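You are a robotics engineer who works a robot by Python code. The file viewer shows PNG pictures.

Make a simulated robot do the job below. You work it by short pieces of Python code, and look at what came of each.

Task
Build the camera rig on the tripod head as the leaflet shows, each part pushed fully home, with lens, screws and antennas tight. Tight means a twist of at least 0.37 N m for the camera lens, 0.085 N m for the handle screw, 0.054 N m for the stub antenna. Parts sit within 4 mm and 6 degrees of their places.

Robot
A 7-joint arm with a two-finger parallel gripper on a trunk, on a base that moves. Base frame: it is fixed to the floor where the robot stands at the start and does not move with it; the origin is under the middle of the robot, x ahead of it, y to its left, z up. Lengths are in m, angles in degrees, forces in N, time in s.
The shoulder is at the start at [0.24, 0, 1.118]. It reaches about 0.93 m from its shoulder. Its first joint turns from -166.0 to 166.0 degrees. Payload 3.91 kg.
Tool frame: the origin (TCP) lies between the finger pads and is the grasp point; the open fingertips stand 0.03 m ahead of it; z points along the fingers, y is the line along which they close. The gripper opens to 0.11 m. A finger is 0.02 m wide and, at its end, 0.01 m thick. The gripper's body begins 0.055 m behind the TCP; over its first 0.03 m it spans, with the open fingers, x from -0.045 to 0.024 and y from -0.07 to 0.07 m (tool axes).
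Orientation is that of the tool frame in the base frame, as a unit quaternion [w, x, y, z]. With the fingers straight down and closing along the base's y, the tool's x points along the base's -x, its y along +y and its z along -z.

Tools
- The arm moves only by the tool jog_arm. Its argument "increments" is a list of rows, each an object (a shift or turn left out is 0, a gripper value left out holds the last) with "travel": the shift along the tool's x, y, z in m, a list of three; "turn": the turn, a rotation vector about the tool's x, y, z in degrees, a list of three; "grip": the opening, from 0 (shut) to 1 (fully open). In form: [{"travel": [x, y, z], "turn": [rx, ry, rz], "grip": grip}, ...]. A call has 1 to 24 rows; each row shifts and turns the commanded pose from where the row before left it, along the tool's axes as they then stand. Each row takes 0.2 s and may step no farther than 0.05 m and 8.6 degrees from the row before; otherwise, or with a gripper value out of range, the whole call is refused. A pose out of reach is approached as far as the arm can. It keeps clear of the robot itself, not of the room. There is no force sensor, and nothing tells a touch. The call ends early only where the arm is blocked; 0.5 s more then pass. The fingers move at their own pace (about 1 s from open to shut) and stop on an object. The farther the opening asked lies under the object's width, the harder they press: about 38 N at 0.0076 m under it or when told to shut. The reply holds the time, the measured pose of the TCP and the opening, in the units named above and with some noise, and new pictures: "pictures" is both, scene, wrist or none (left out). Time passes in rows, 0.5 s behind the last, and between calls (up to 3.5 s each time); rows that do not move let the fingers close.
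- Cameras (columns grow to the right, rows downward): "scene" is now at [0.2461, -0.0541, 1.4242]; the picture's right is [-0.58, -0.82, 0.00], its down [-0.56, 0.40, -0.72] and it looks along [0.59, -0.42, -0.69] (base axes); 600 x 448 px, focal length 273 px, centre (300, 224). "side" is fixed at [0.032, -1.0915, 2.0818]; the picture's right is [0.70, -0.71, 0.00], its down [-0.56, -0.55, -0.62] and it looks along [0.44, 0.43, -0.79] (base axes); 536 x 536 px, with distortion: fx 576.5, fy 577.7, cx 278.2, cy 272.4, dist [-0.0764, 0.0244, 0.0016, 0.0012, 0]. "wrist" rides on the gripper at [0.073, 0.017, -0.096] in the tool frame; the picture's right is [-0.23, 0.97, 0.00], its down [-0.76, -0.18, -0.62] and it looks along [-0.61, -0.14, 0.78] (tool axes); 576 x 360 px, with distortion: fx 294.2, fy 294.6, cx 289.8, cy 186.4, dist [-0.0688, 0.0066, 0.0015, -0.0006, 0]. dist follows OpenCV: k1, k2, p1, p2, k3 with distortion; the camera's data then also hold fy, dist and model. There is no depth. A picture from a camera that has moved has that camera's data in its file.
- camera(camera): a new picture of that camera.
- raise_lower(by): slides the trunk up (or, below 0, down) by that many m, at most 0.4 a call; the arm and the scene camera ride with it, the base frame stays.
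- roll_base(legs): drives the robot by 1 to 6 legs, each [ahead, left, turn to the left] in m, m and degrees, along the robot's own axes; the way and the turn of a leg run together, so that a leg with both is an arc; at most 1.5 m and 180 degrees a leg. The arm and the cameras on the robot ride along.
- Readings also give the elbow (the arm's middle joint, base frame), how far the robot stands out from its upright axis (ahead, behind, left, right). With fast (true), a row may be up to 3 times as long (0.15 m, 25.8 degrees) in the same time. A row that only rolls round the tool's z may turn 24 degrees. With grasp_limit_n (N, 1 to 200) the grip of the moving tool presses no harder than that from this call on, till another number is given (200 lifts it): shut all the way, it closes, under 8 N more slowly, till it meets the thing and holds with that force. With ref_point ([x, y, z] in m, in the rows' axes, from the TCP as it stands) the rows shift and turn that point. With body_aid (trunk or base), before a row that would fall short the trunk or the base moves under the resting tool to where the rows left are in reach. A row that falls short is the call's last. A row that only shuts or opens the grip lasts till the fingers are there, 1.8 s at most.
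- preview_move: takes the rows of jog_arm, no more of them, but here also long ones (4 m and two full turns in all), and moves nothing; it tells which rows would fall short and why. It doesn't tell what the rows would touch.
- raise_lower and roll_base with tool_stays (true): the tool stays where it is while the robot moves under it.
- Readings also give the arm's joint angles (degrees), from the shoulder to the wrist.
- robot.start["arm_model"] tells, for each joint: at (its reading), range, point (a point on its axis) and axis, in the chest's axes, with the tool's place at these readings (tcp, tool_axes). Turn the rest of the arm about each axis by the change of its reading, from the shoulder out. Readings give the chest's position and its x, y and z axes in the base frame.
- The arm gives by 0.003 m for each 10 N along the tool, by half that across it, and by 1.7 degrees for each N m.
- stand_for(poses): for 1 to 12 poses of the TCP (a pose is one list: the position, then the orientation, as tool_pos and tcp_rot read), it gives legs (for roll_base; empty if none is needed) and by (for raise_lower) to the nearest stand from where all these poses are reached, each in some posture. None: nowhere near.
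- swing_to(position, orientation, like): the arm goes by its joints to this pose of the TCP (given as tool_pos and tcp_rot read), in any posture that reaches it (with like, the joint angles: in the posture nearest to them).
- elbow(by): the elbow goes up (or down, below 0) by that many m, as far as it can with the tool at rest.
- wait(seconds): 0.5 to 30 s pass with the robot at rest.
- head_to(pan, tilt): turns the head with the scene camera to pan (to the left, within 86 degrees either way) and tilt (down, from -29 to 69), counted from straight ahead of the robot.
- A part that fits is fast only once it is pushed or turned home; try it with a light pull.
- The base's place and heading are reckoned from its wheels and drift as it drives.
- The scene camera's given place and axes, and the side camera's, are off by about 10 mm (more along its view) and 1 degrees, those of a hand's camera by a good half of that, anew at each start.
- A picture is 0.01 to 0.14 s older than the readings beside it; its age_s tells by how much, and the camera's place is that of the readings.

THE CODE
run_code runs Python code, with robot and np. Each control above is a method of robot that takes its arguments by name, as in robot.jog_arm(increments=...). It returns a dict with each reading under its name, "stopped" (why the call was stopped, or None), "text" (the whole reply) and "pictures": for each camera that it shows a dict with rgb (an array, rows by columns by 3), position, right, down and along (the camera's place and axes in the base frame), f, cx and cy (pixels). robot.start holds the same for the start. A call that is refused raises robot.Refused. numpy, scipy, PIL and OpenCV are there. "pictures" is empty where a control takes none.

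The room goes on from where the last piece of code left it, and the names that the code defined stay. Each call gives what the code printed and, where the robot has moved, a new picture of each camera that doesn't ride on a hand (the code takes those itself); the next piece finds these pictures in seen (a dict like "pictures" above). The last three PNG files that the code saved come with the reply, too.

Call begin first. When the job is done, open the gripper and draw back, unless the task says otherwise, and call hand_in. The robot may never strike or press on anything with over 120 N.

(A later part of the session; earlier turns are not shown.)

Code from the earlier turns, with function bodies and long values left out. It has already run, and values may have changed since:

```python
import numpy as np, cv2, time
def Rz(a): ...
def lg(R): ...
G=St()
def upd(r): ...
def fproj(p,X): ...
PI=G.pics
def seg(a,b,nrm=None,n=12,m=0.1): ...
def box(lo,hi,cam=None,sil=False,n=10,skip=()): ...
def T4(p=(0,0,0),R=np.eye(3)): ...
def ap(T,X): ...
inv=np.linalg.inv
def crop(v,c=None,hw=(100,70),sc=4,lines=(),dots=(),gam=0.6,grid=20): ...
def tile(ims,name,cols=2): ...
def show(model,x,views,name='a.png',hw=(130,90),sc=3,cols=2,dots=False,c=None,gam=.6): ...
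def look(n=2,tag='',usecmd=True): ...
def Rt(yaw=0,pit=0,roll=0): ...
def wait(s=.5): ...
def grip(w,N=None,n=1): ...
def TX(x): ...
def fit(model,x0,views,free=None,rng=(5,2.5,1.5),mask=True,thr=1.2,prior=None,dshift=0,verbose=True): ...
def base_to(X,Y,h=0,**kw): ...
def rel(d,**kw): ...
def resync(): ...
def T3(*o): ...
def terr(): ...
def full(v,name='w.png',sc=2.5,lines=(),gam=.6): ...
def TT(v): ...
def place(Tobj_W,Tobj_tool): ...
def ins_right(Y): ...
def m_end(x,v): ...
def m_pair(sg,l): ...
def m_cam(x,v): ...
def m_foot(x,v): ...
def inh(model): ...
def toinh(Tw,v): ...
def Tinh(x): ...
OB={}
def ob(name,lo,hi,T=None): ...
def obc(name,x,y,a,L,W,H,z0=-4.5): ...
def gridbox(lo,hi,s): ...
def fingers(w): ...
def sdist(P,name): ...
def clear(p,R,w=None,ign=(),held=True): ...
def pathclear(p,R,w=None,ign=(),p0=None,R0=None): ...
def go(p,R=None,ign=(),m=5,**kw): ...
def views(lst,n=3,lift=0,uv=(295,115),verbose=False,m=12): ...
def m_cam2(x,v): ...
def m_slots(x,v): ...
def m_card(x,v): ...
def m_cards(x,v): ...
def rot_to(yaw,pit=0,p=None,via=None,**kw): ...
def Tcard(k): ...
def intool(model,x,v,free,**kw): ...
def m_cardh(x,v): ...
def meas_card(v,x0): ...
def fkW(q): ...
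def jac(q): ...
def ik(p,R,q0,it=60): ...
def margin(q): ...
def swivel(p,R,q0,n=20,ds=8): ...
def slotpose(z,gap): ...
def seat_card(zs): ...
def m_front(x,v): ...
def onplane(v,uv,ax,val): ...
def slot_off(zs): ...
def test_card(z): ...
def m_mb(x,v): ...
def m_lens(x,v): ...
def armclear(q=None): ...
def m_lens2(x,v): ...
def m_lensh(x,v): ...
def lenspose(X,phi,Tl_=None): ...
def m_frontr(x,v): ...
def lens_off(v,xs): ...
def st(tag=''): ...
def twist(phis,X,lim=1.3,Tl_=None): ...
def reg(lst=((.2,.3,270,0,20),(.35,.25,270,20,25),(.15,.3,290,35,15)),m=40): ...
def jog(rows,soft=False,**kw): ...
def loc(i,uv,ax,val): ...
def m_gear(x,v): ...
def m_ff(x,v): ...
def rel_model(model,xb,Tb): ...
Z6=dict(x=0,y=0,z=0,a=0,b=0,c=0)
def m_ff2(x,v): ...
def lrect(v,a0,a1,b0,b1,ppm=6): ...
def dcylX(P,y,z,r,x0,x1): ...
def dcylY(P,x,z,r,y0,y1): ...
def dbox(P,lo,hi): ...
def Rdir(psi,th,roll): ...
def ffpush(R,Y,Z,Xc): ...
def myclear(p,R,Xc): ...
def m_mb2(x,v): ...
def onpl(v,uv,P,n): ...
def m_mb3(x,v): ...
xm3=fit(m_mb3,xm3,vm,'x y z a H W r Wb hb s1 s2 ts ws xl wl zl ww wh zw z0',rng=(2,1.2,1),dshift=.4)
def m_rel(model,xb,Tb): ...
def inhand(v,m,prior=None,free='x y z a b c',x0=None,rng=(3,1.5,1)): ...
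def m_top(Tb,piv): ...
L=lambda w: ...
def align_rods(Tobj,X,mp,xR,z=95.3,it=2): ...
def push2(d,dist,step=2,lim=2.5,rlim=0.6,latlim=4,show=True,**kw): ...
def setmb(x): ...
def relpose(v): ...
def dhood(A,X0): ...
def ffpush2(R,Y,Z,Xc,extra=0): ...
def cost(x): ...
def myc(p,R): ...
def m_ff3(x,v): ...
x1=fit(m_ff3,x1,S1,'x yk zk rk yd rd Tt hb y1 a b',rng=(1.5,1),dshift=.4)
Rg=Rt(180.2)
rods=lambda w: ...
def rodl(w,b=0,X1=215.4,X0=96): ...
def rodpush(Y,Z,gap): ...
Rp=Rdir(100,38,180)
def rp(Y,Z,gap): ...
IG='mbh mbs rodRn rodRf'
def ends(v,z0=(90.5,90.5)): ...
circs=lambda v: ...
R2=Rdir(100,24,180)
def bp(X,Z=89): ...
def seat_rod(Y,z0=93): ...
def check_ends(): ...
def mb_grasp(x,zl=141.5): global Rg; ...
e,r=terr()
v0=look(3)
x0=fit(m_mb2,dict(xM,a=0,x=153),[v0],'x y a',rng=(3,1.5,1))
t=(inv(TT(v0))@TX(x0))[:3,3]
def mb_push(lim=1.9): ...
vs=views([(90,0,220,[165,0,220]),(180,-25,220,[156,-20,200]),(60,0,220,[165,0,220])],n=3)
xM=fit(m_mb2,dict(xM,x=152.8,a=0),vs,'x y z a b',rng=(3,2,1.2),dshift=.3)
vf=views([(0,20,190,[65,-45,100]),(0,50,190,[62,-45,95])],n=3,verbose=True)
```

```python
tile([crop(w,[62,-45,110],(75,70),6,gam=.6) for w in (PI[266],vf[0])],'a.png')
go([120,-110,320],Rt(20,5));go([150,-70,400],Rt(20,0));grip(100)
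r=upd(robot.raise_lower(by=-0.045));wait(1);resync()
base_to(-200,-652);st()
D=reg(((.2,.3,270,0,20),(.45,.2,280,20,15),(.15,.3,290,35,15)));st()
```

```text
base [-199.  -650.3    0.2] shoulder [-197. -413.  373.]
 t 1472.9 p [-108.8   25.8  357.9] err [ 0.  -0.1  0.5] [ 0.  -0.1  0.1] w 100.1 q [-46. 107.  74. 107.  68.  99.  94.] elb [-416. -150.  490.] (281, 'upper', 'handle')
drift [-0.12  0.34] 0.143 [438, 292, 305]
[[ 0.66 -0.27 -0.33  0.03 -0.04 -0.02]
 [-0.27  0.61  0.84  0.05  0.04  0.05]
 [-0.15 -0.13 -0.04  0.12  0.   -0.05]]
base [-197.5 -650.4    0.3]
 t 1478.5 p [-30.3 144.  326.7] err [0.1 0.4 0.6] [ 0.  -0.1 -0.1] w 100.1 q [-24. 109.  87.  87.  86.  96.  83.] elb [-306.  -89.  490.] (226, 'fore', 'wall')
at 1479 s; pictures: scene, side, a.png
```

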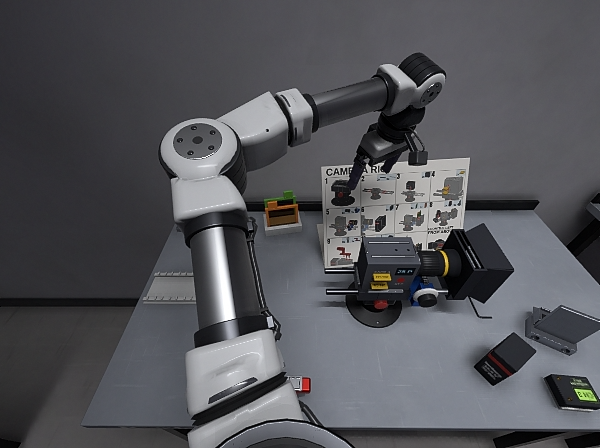

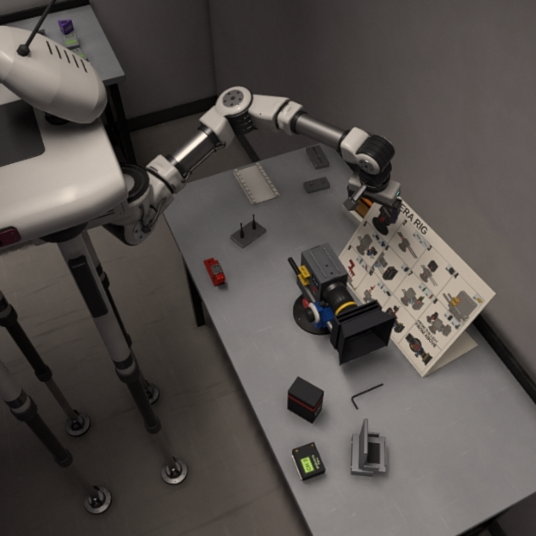

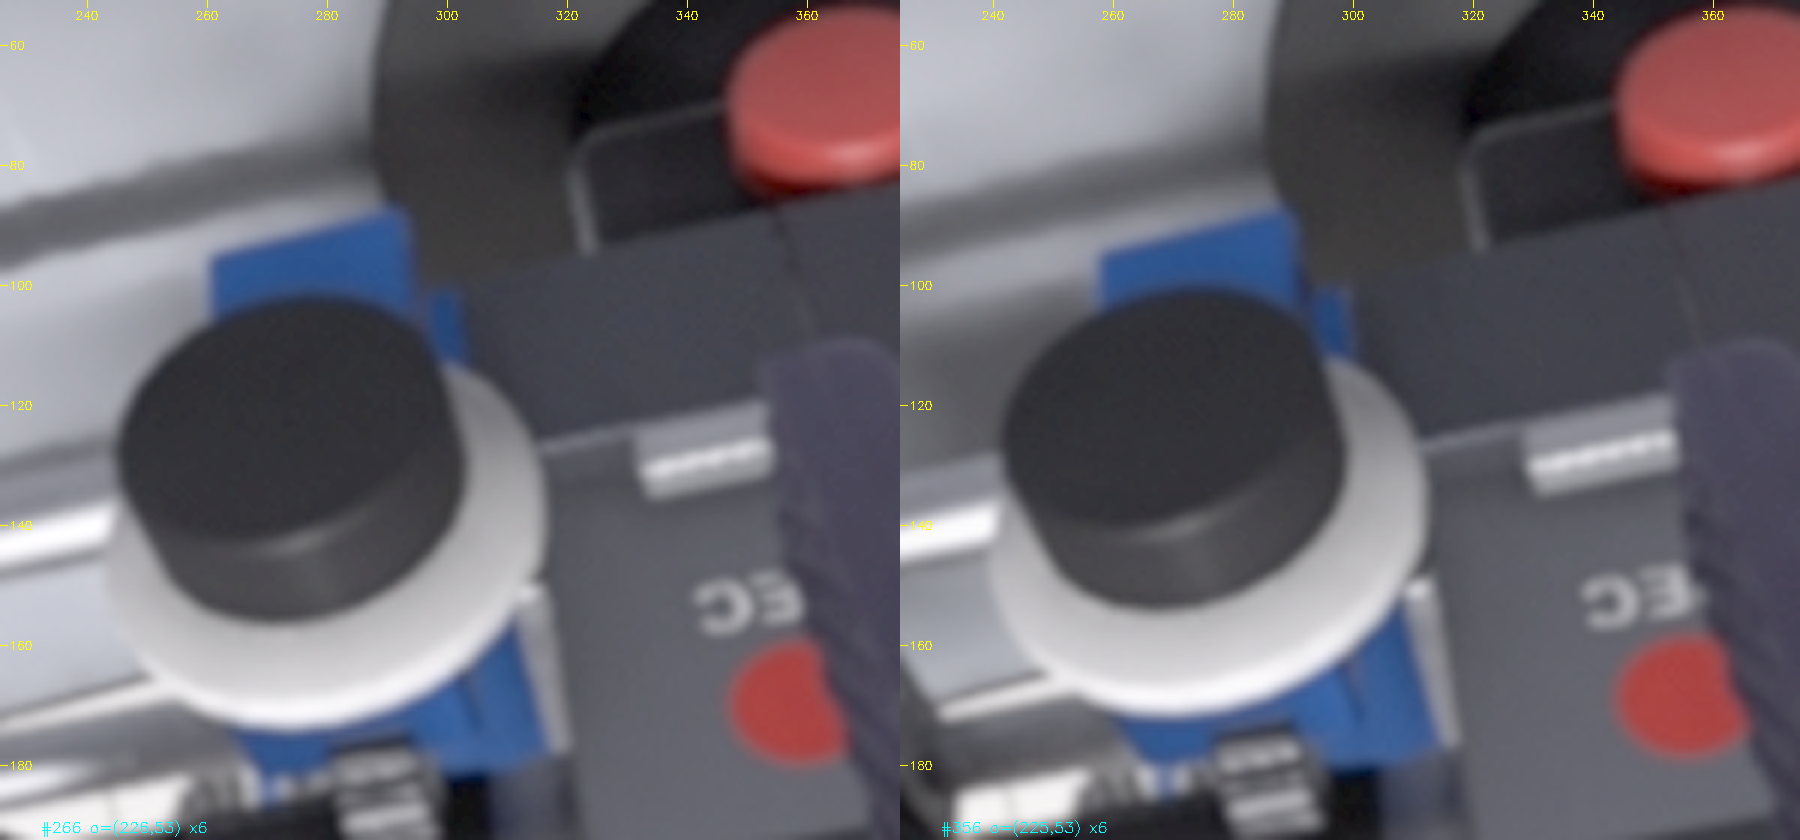

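```python
go([-200,120,330],Rt(10,0));st()
F0c=np.array([-275,285,75.])
vq=views([(8,10,240,F0c),(8,30,230,F0c-[0,20,10]),(40,10,240,F0c),(340,10,240,F0c),(98,0,230,F0c+[0,0,20]),(8,-10,220,F0c+[0,0,30])],n=3,verbose=True)
tile([crop(w,F0c,(150,105),2.1,gam=.8) for w in vq],'a.png',3)
print(OB['filters'][1:],inv(OB['filters'][0])[:3,3])
```

```text
t 1480.7 p [-197.5  119.3  331.6] err [ 1.9 -0.5  1.1] [ 0.1 -0.  -0.1] w 100.1 q [-47. 102.  78.  91.  78. 101. 124.] elb [-429. -149.  458.] (207, 'fore', 'wall')
d=240 t 1483.1 p [-268.6  242.4  187.6] err [-1.2  1.4  0.5] [-0.2 -0.2  0.3] w 100.1 q [-42.  91.  90.  72.  95.  83. 142.] elb [-413. -123.  383.] (118, 'fore', 'wall')
d=230 t 1484.9 p [-262.3  193.4  148.7] err [-0.  -0.1 -0.3] [-0.  -0.1  0.2] w 100.1 q [-56.  88.  95. 101. 118.  68. 121.] elb [-477. -187.  357.] (141, 'fore', 'leaflet')
d=240 t 1487.3 p [-245.7  252.8  186.8] err [-0.7  0.9 -0.3] [ 0.1  0.1 -0. ] w 100.1 q [-36.  91.  89.  67.  99.  88. 108.] elb [-379. -102.  379.] (90, 'fore', 'leaflet')
kf: large error [ 0.5 -1.4 -0.7  0.3  0.   1.5]
d=240 t 1490.3 p [-287.5  243.2  186.5] err [ 1.2  1.  -0.6] [-0.2  0.   1.5] w 100.1 q [-44.  90.  87.  70.  93.  83. 173.] elb [-422. -132.  372.] (117, 'fore', 'wall')
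kf: large error [ 0.4 -0.6 -0.2 -0.1  0.1  1.6]
d=230 t 1495.2 p [-254.3  291.2  204. ] err [ 0.6  0.8 -0.1] [0.1 0.1 1.6] w 100.1 q [-22.  93.  88.  35.  90.  93.  68.] elb [-300.  -69.  389.] (36, 'fore', 'wall')
8 -10 [-273.2674  278.3534  237.2508] would fall short: row 3, 4 (row 3: the arm is stretched; short by 0.003 m and 8.0 degrees; no clear posture reaches the last pose from here; it does w
(array([-62.5, -37.5,  -4.5]), array([ 62.5,  37.5, 130.5])) [-275.  292.    0.]
at 1495 s; pictures: scene, side, a.png
```

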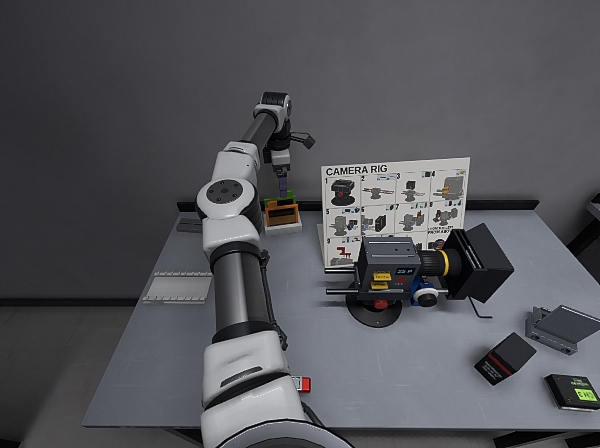

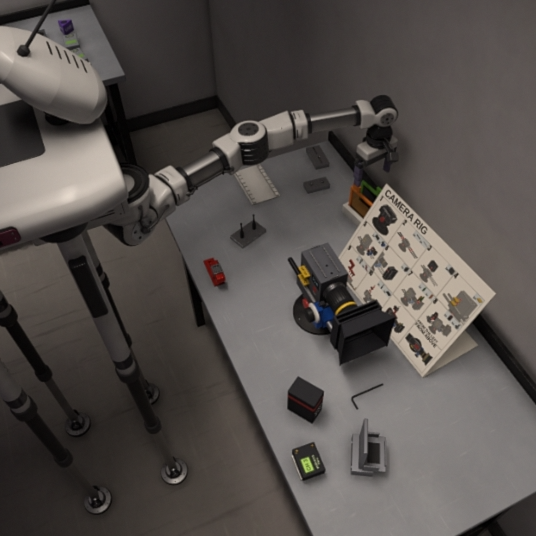

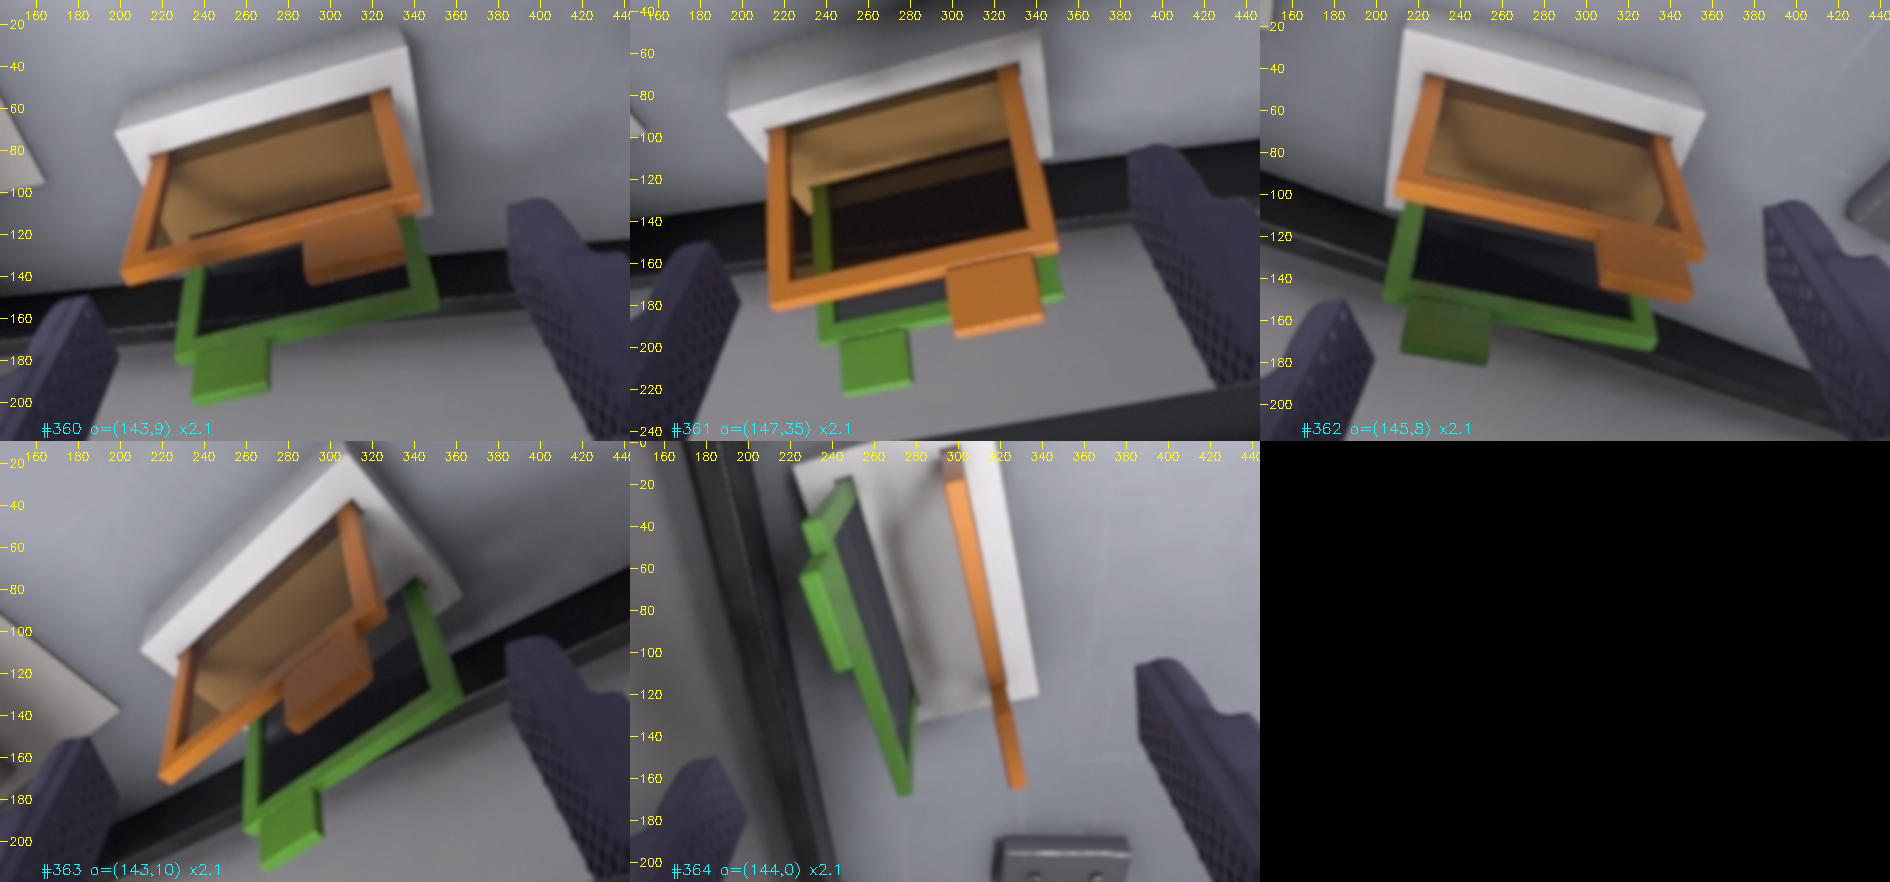

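```python
wait(1);resync();st()
def m_fl(x,v):
    def ef(cam):
        W=x['W']/2;t=x['t']/2;u=x['tt']/2;E=[]
        E+=box([-W,-t,-x.get('hv',60)],[W,t,0],skip=('z-',),n=12)
        E+=box([x['t0'],-u,0.5],[x['t1'],u,x['ht']],skip=('z-',),n=8)
        return E
    return TX(x),ef
def init_fl(A,B,C,D):
    c=(A+B)/2;a=np.degrees(np.arctan2(*(A-B)[[1,0]]));T=T4(c,Rz(a));C=ap(inv(T),C);D=ap(inv(T),D)
    return dict(x=c[0],y=c[1],z=c[2],a=a,b=0,c=0,W=np.linalg.norm(A-B),t=6,tt=5,t0=min(C[0],D[0]),t1=max(C[0],D[0]),ht=(C[2]+D[2])/2)
xo=init_fl(T3(360,203,142,361,215,180,363,222,170)[0],T3(360,342,107,361,349,152,363,326,92)[0],T3(360,290,143,361,302,193,363,282,146)[0],T3(360,335,132,361,343,186,363,319,122)[0])
xg=init_fl(T3(360,228,180,361,238,197,363,261,195)[0],T3(360,350,153,361,351,176,363,362,131)[0],T3(360,235,199,361,248,221,363,268,213)[0],T3(360,270,193,361,280,216,363,296,195)[0])
print(xo,xg)
xo=fit(m_fl,xo,vq,'x y z a c W t tt t0 t1 ht',rng=(3,2,1.2),dshift=.4)
xg=fit(m_fl,xg,vq,'x y z a c W t tt t0 t1 ht',rng=(3,2,1.2),dshift=.4)
show(m_fl,xo,vq,hw=(100,75),sc=3,cols=3,gam=.8);show(m_fl,xg,vq,name='b.png',hw=(100,75),sc=3,cols=3,gam=.8)
```

```text
t 1496.2 p [-254.3  291.2  203.9] err [ 0.9 -0.1  0.1] [-0.  0.  0.] w 100.1 q [-22.  93.  88.  35.  90.  93.  68.] elb [-300.  -69.  389.] (36, 'fore', 'wall')
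{'x': np.float64(-258.3456581151681), 'y': np.float64(273.9288358195081), 'z': np.float64(100.9841028211224), 'a': np.float64(9.28541585248763), 'b': 0, 'c': 0, 'W': np.float64(103.53755444096149), 't': 6, 'tt': 5, 't0': np.float64(-42.936295794879584), 't1': np.float64(-13.791809932733116), 'ht': np.float64(24.51559518220771)} {'x': np.float64(-266.3195312372932), 'y': np.float64(316.8303755810574), 'z': np.float64(101.116332858085), 'a': np.float64(9.28556104206473), 'b': 0, 'c': 0, 'W': np.float64(103.09255881020458), 't': 6, 'tt': 5, 't0': np.float64(14.024609193094108), 't1': np.float64(43.2254969685909), 'ht': np.float64(23.662268340422763)}
fit n [119, 118, 117, 125, 79] med 0.22 x=-259.02(0.42) y=271.96(0.60) z=103.15(0.62) a=9.91(0.10) c=0.18(0.15) W=104.08(0.43) t=5.99(0.14) tt=6.30(0.14) t0=-42.87(0.19) t1=-13.11(0.10) ht=23.36(0.17)
 shifts [[-0.9, 0.2, -0.1], [-0.7, 0.1, 0.0], [0.5, -0.1, 0.5], [0.0, 0.2, -0.5], [1.5, -4.5, 0.0]]
fit n [115, 104, 111, 134, 130] med 0.24 x=-266.60(0.30) y=313.99(0.47) z=103.84(0.69) a=9.87(0.12) c=-0.08(0.17) W=103.78(0.37) t=5.91(0.16) tt=5.59(0.13) t0=13.30(0.10) t1=42.53(0.16) ht=23.51(0.17)
 shifts [[-0.4, 0.1, 0.0], [-0.1, -0.8, 2.1], [0.2, -0.2, -0.4], [1.4, 0.8, -1.5], [-0.2, 0.1, 0.4]]
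at 1496 s; pictures: scene, side, a.png, b.png
```

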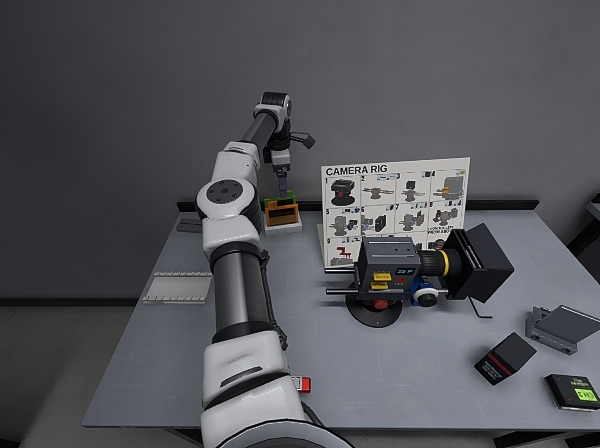

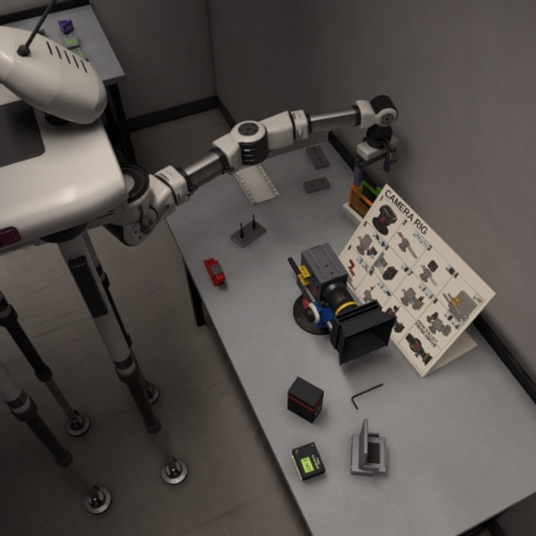

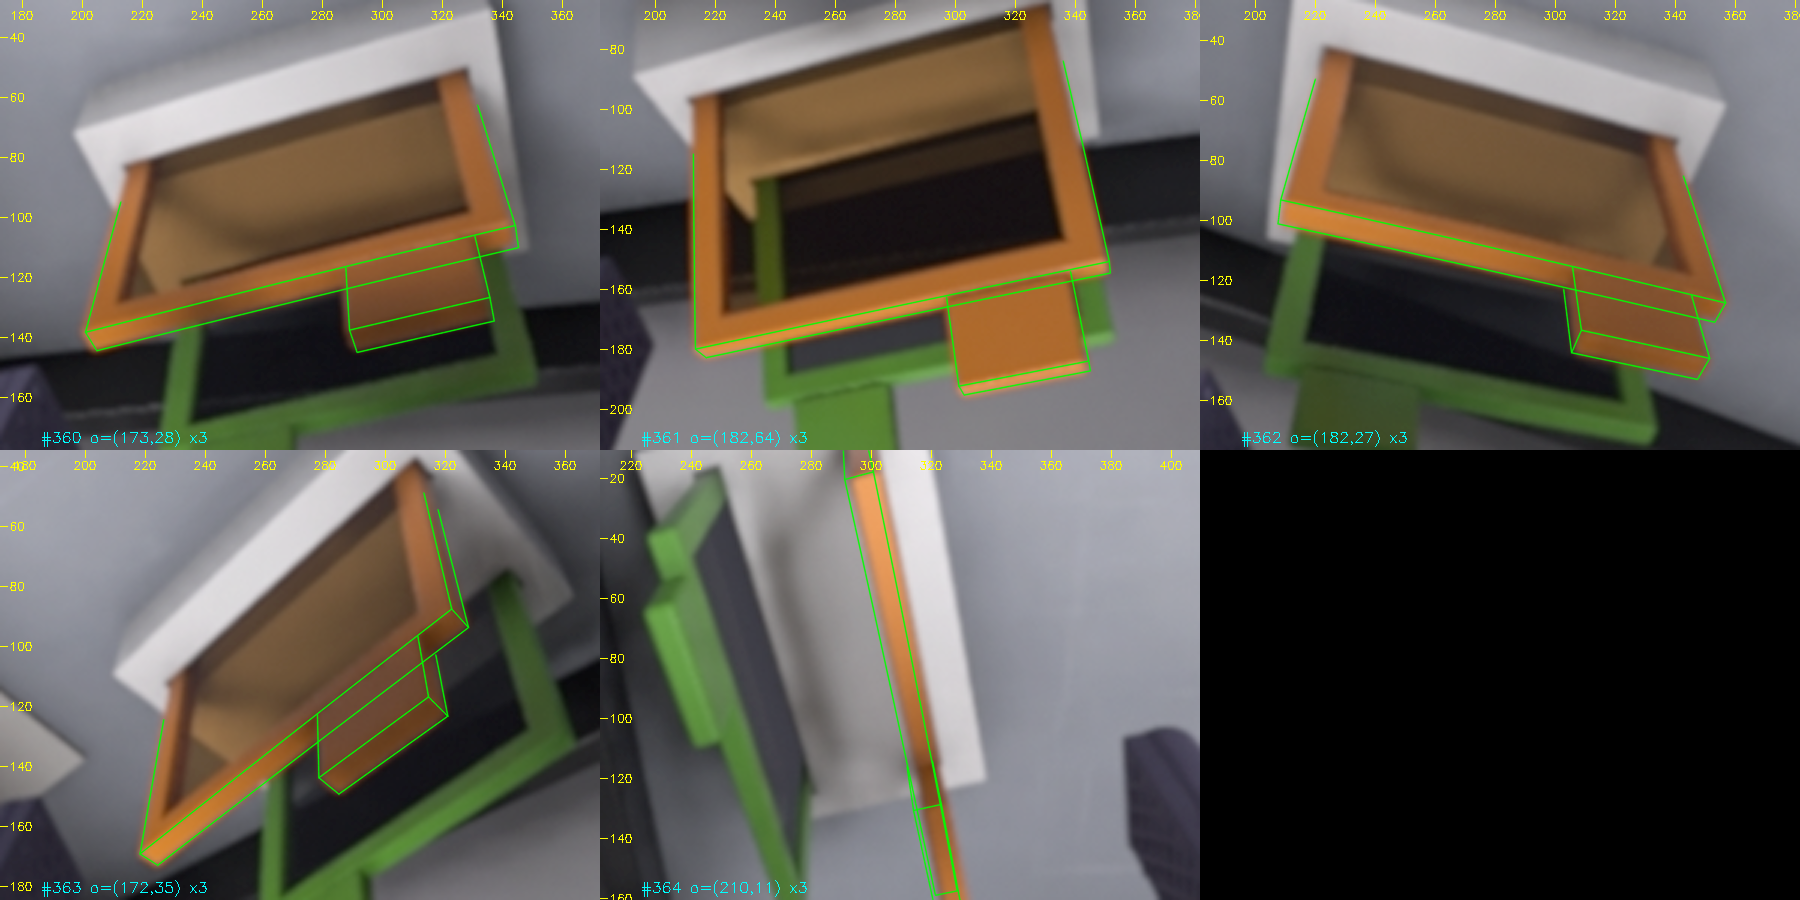

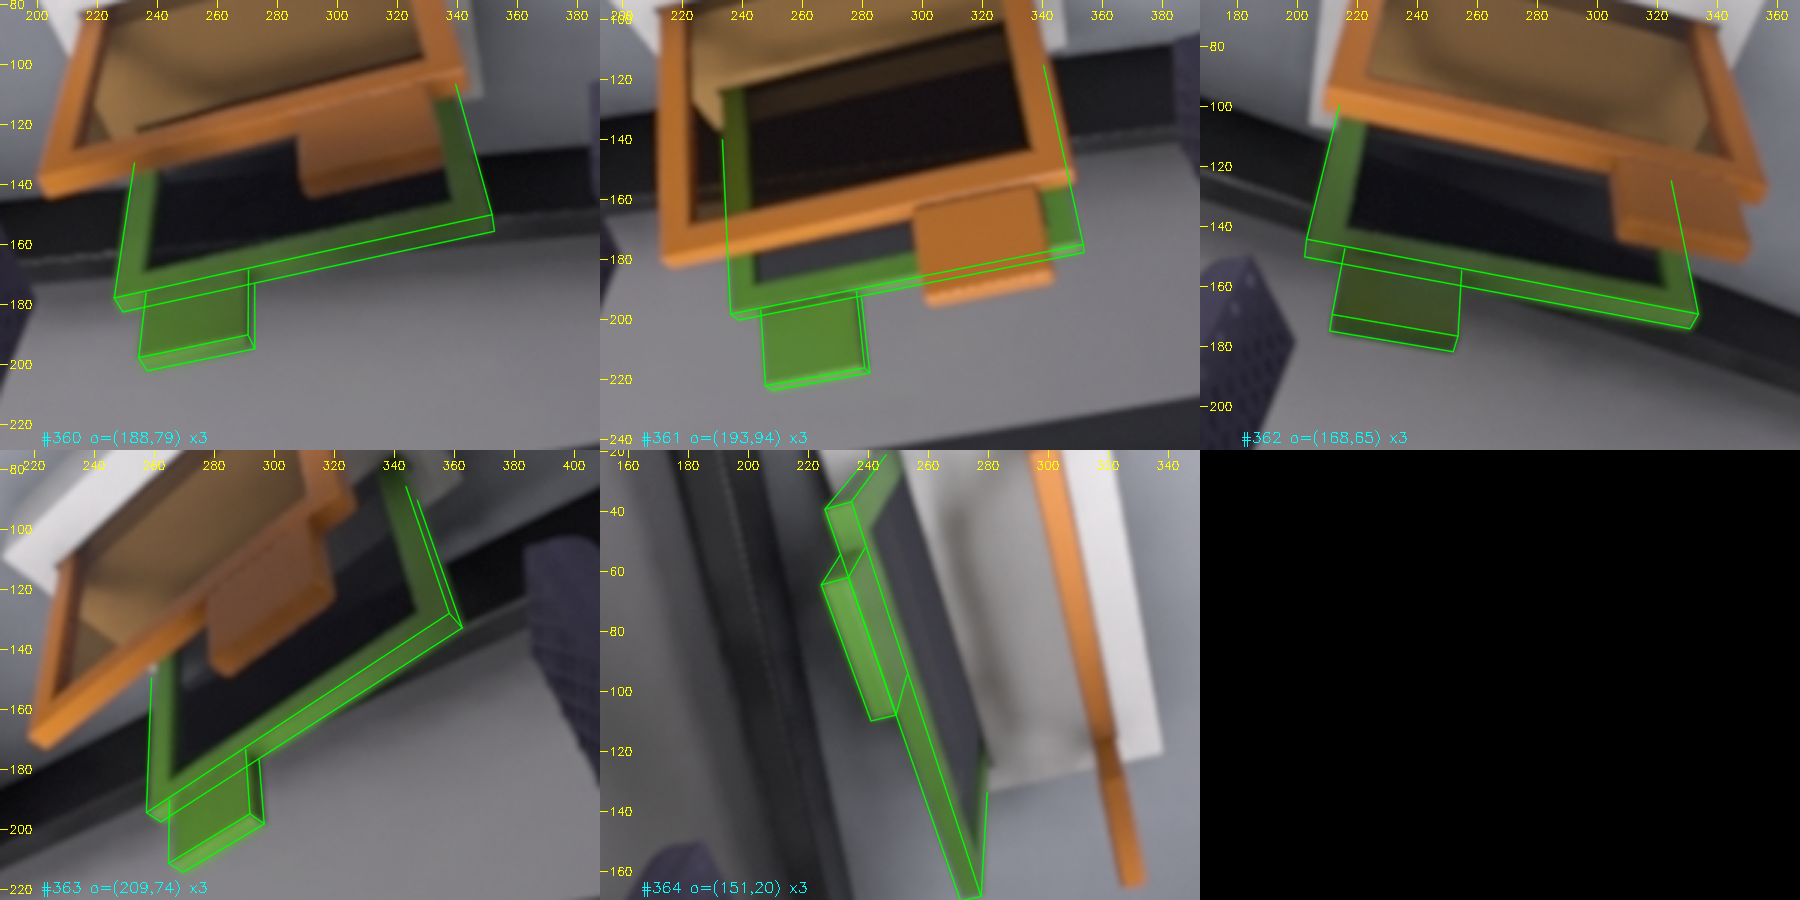

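```python
xo=fit(m_fl,dict(xo,y=270.5,t=6,tt=6,z=103.8),vq,'x y z a c W t0 t1 ht',rng=(2,1.2),dshift=.4)
xg=fit(m_fl,dict(xg,t=6,tt=6),vq,'x y z a c W t0 t1 ht',rng=(2,1.2),dshift=.4)
print(OB['wall'][1:],OB['lip'][1:])
del OB['filters']
def setfl(n,x):
    T=TX(x);ob(n,[-52,-3,-104],[52,3,0],T);ob(n+'t',[x['t0'],-3,0],[x['t1'],3,23.6],T)
setfl('fo',xo);setfl('fg',xg);ob('fholder',[-64,-17,-108],[64,60,-82],TX(xo))
To=TX(xo);Rg=Rt(xo['a']+90);pg=ap(To,np.array([-28,0,34.]))-Rg[:,1]*.4
print(pg,clear(pg,Rg,26))
go(pg+[0,0,65],Rg);grip(26);go(pg+[0,0,22],step=15);wait();st()
va=look(3);xa=fit(m_fl,xo,[va],'x y a',rng=(3,1.5,1));print((inv(TT(va))@TX(xa))[:3,3])
full(va,lines=[fproj(va,ap(TX(xa),e['line'])) for e in m_fl(xa,va)[1](ap(inv(TX(xa)),va['position']))])
```

```text
fit n [119, 119, 119, 126, 108] med 0.23 x=-258.59(0.30) y=270.57(0.43) z=104.65(0.70) a=9.99(0.10) c=-0.04(0.15) W=103.12(0.37) t0=-42.48(0.17) t1=-12.93(0.09) ht=23.11(0.16)
 shifts [[-0.3, -0.1, -0.2], [-0.1, 0.4, 0.7], [0.4, -0.6, 0.5], [1.2, -0.1, -0.6], [-0.4, 0.3, -0.1]]
fit n [116, 110, 110, 134, 128] med 0.26 x=-266.68(0.31) y=314.12(0.54) z=103.58(0.73) a=9.84(0.12) c=0.02(0.18) W=103.90(0.40) t0=13.41(0.10) t1=42.56(0.18) ht=23.69(0.17)
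 shifts [[-0.5, 0.0, 0.0], [-0.1, -1.7, 1.2], [0.2, -0.2, -0.4], [1.1, 0.5, -1.2], [-0.2, 0.2, 0.4]]
(array([-3000.,   385.,  -800.]), array([3000.,  600., 2000.])) (array([-660.,  350.,   -5.]), array([660., 385.,  30.]))
[-286.2359  266.1285  138.6496] [(np.float64(9.6), 'fing', 'fot'), (np.float64(10.4), 'fing', 'fo'), (np.float64(18.6), 'fing', 'fg')]
 t 1499.8 p [-286.9  266.6  160. ] err [-0.4  0.5 -0.2] [-0.  -0.2 -0. ] w 26.3 q [-32.  89.  90.  49.  91.  90.  63.] elb [-358.  -91.  366.] (62, 'fore', 'wall')
fit n [85] med 0.29 x=-258.12(0.08) y=270.76(0.08) a=9.35(0.17)
[28.9888  0.471  55.1782]
at 1500 s; pictures: scene, side, w.png
```

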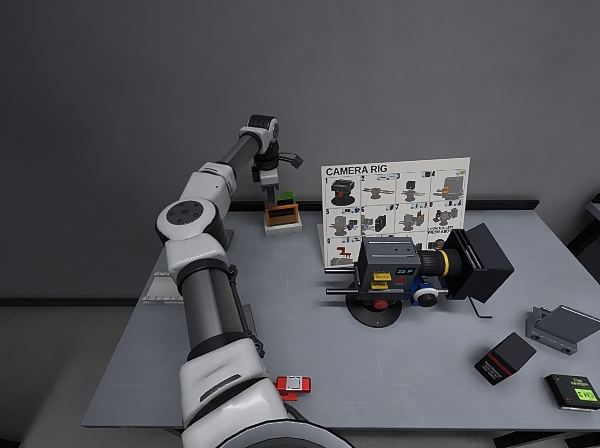

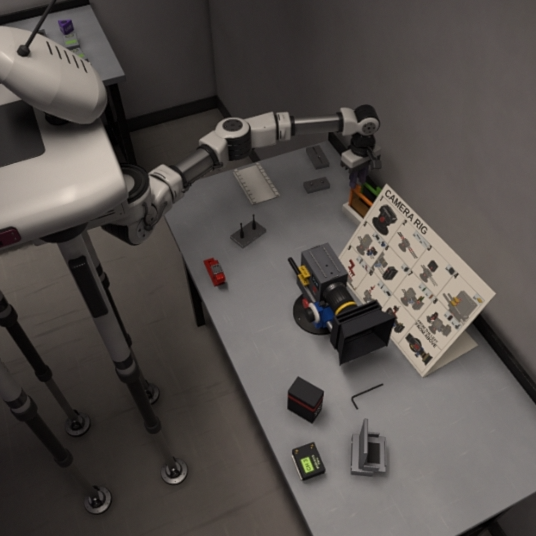

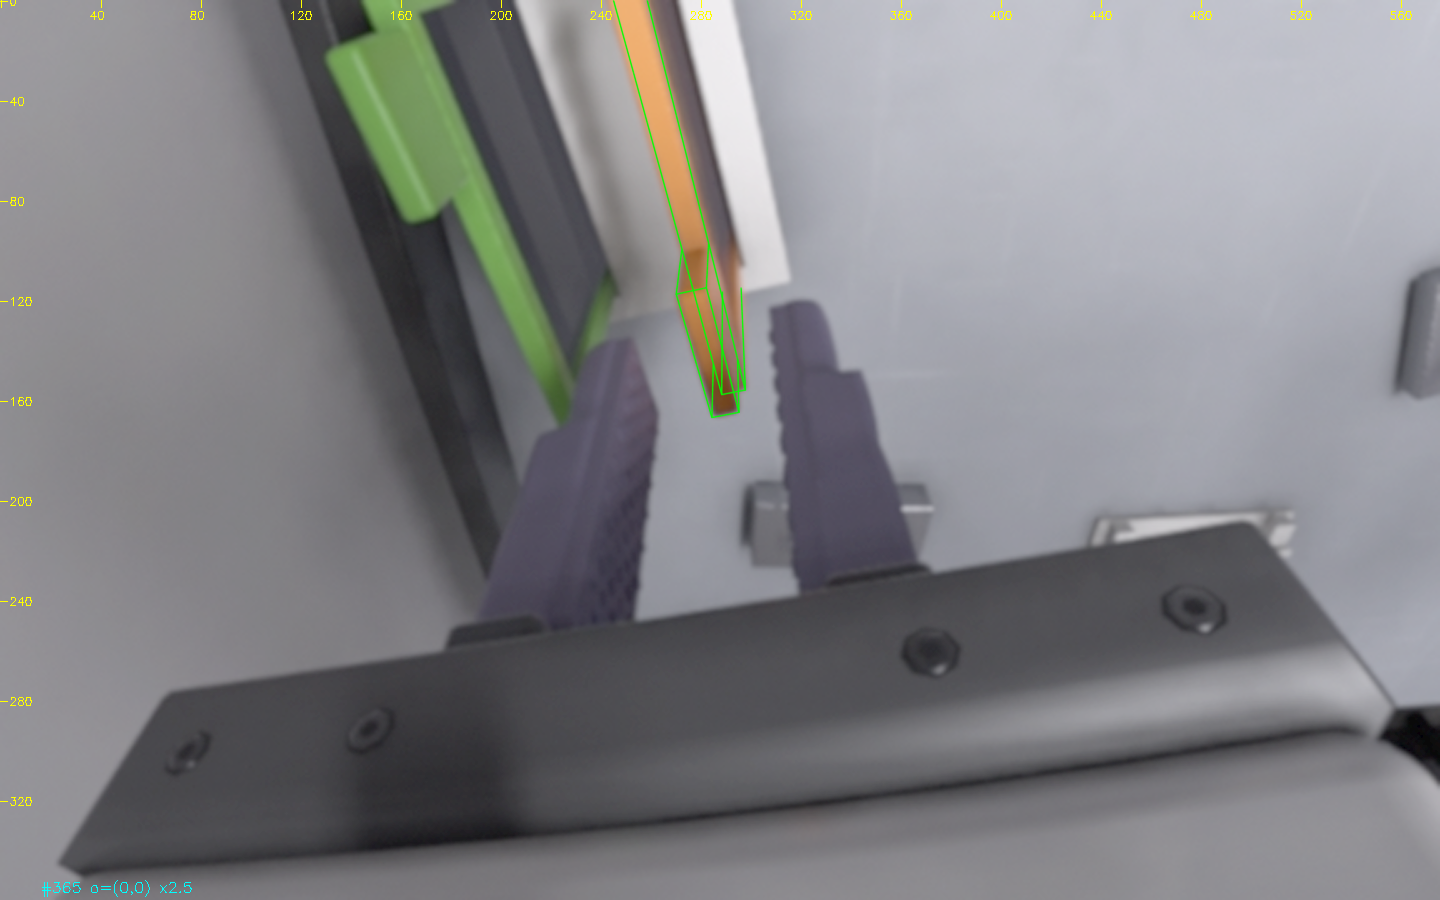

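```python
G.ign=('fo','fot')
Rg=Rt(99.7);go(pg+[0,0,-0.5],Rg,step=8);wait();va=look(3)
xo2=fit(m_fl,xo,vq+[PI[365],va],'x y z a W t0 t1 ht',rng=(2,1.2),dshift=.5)
grip(0,N=6,n=3);wait(.5);grip(0,N=200,n=2);wait();st()
vb=look(3);xb=fit(m_fl,xo2,[vb],'x y a',rng=(2.5,1.5,1));Tfo=inv(TT(vb))@TX(xb);print(Tfo.round(3));print((inv(TT(vb))@TX(xo2))[:3,3])
rel([0,0,30],step=5);rel([0,0,30],step=10);wait();st()
vc=look(3);xc=fit(rel_model(m_fl,dict(xo2,x=0,y=0,z=0,a=0,b=0,c=0),Tfo),Z6,[vc],'x y a',rng=(2.5,1.5,1))
Lf=lambda w,Tf,x:[fproj(w,ap(TT(w)@Tf,e['line'])) for e in m_fl(dict(x,hv=104),w)[1](ap(inv(TT(w)@Tf),w['position']))]
tile([crop(w,(280,115),(100,115),4,Lf(w,Tfo,xo2),gam=.8) for w in (vb,vc)],'a.png')
```

```text
fit n [119, 118, 117, 123, 108, 84, 91] med 0.25 x=-258.59(0.28) y=270.89(0.33) z=104.18(0.57) a=9.81(0.07) W=103.18(0.34) t0=-42.56(0.15) t1=-13.01(0.08) ht=23.07(0.14)
 shifts [[-0.3, 0.1, -0.4], [-0.2, 0.5, 0.3], [0.5, -0.4, 0.2], [0.9, -0.2, -0.6], [-0.3, 0.6, -0.4], [-0.1, -0.1, 0.3], [-0.0, -0.1, 0.4]]
 t 1505.0 p [-285.1  265.3  135.6] err [ 0.7 -0.5 -1.7] [0.  0.1 0.3] w 5.7 q [-32.  88.  91.  49.  92.  88.  63.] elb [-358.  -91.  356.] (62, 'fore', 'wall')
fit n [22] med 0.57 x=-258.18(0.80) y=270.01(0.10) a=8.58(0.37)
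[[ 1.     0.024 -0.002 27.777]
 [ 0.024 -1.    -0.003  0.635]
 [-0.002  0.003 -1.    32.615]
 [ 0.     0.     0.     1.   ]]
[27.5362 -0.3043 32.6178]
 t 1508.1 p [-286.4  266.7  199.2] err [-0.1  0.5  0.9] [0.1 0.2 0.3] w 5.7 q [-31.  92.  89.  48.  89.  92.  64.] elb [-355.  -90.  387.] (60, 'fore', 'wall')
fit n [17] med 0.31 x=-0.75(0.96) y=0.28(0.11) a=0.85(0.35)
at 1508 s; pictures: scene, side, a.png
```

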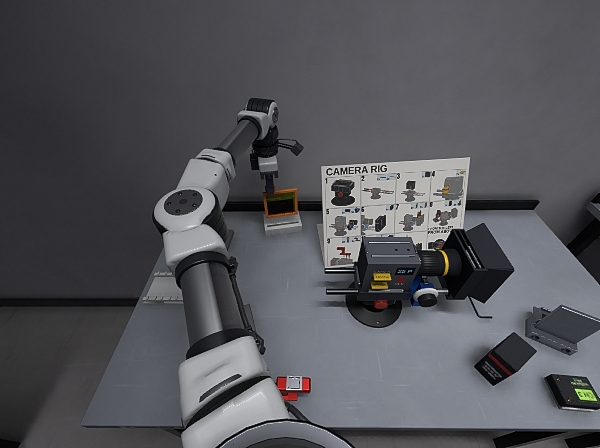

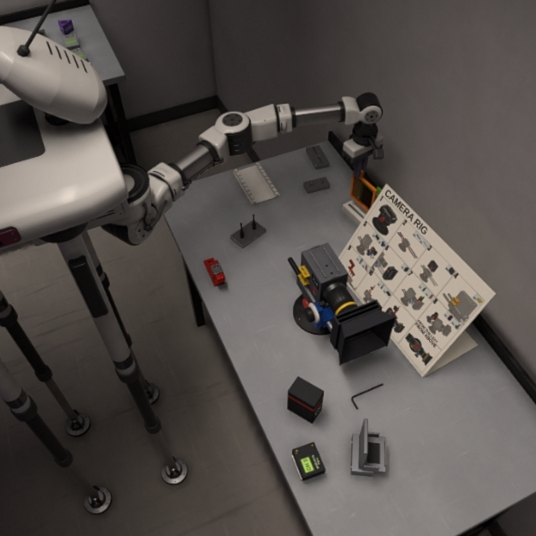

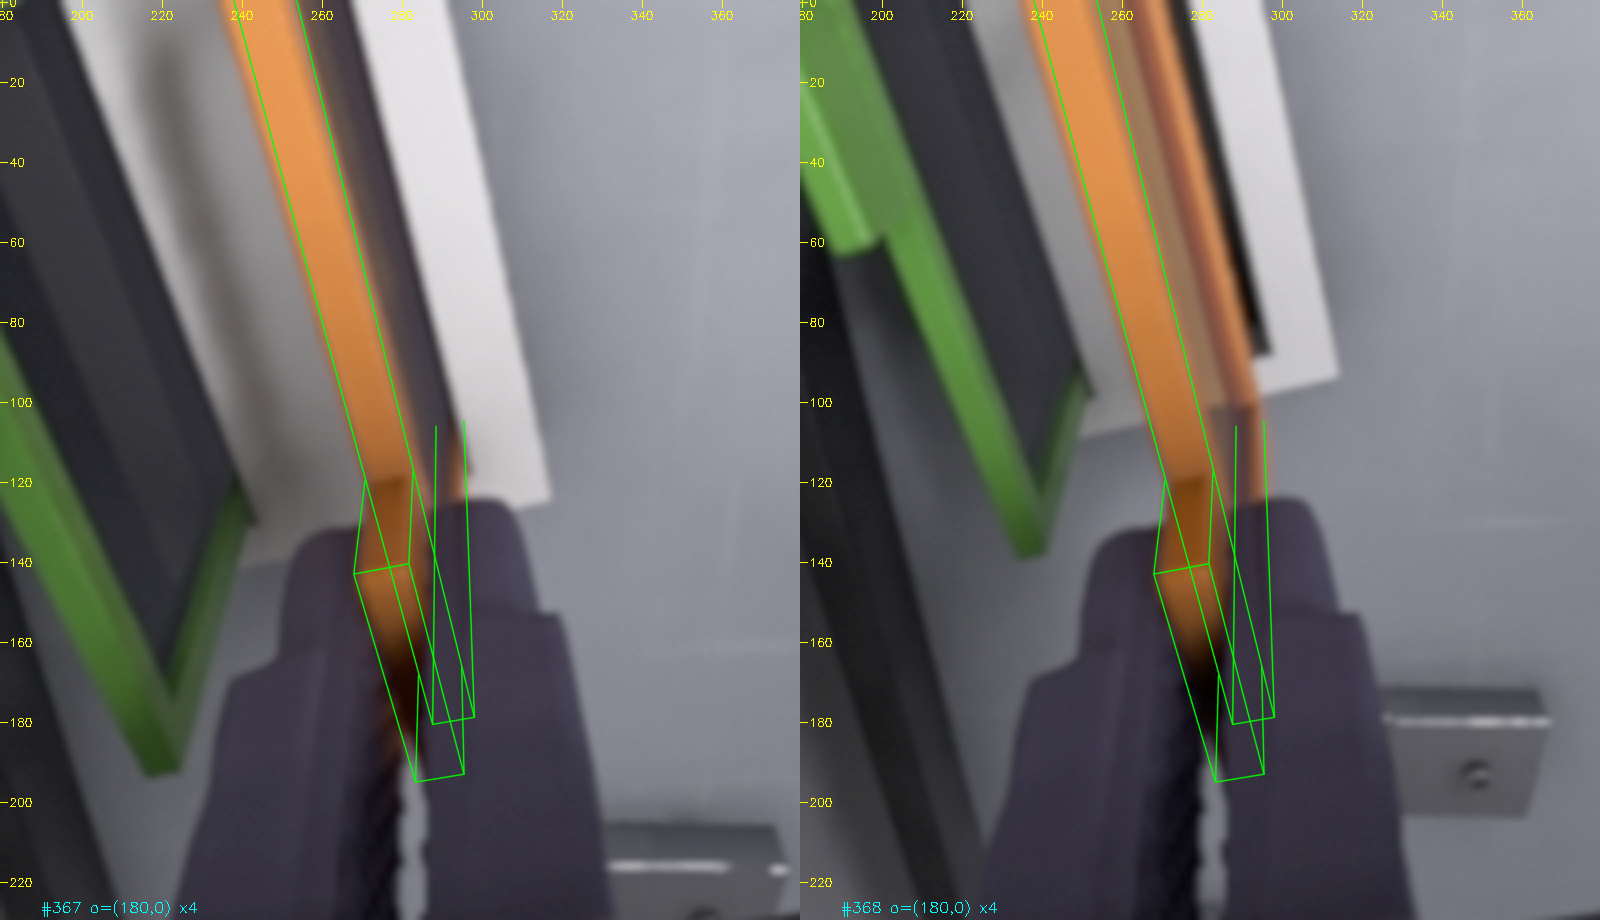

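```python
def m_fl2(x,v):
    def ef(cam):
        E=[seg([-5,s*3,0],[45,s*3,0],n=14) for s in(1,-1)]+[seg([-12.9,-3,0],[-12.9,3,0],n=3,m=.25)]
        s=np.sign(cam[1]);E+=[seg([-20,s*3,-104],[50,s*3,-104],n=14)]
        return E
    return TT(v)@Tf0@TX(x),ef
Tf0=T4([27.6,0.2,32.8],np.diag([1.,-1,-1]))
z6=fit(m_fl2,Z6,[vc],'x y c',rng=(2,1.2,1),prior={'x':(0,.7)})
Tfo=Tf0@TX(z6);print(Tfo.round(3))
tile([crop(w,(280,80),(80,80),6,Lf(w,Tfo,xo2)+[fproj(w,ap(TT(w)@Tfo,np.array([[-52,s*3,-104],[52,s*3,-104.]]))) for s in (1,-1)],gam=.8) for w in (vc,)],'a.png')
del OB['fo'],OB['fot'];G.ign=()
Pfl=np.vstack([gridbox([-52,-3,-104],[52,3,0],6)])
G.held=ap(Tfo,Pfl)
TM=TX(xM);print(TM[:3,3])
def slot(s,h): return TM@T4([s,0,xm3['H']+h+104],Rz(90))
pw,Rw=place(slot(xm3['s1'],25),Tfo);print(pw,lg(Rw@Rt(180).T))
go([-286,230,300]);go([-220,60,400],Rt(130));go([pw[0],pw[1],400],Rw);st()
go(pw,Rw);wait();st();v=look(3);full(v)
```

```text
fit n [39] med 0.17 x=-0.47(0.16) y=-0.28(0.06) c=0.10(0.08)
[[ 1.     0.     0.    27.135]
 [ 0.    -1.     0.002  0.484]
 [ 0.    -0.002 -1.    32.8  ]
 [ 0.     0.     0.     1.   ]]
[152.637    1.1485  94.2999]
[161.1315 -26.0382 380.9817] [ 0.0005  0.181  -0.348 ]
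 t 1514.6 p [160.5 -24.3 400. ] err [-0.6  1.3 -0.2] [-0.3 -0.  -0.3] w 5.7 q [ -4. 115.  82.  85.  65. 100. -84.] elb [-185.  -87.  531.] (266, 'upper', 'body')
 t 1515.8 p [159.9 -24.  382. ] err [-1.   1.7  0.6] [-0.3 -0.  -0.3] w 5.7 q [ -5. 114.  83.  87.  66.  98. -85.] elb [-189.  -84.  524.] (262, 'upper', 'body')
at 1516 s; pictures: scene, side, a.png, w.png
```

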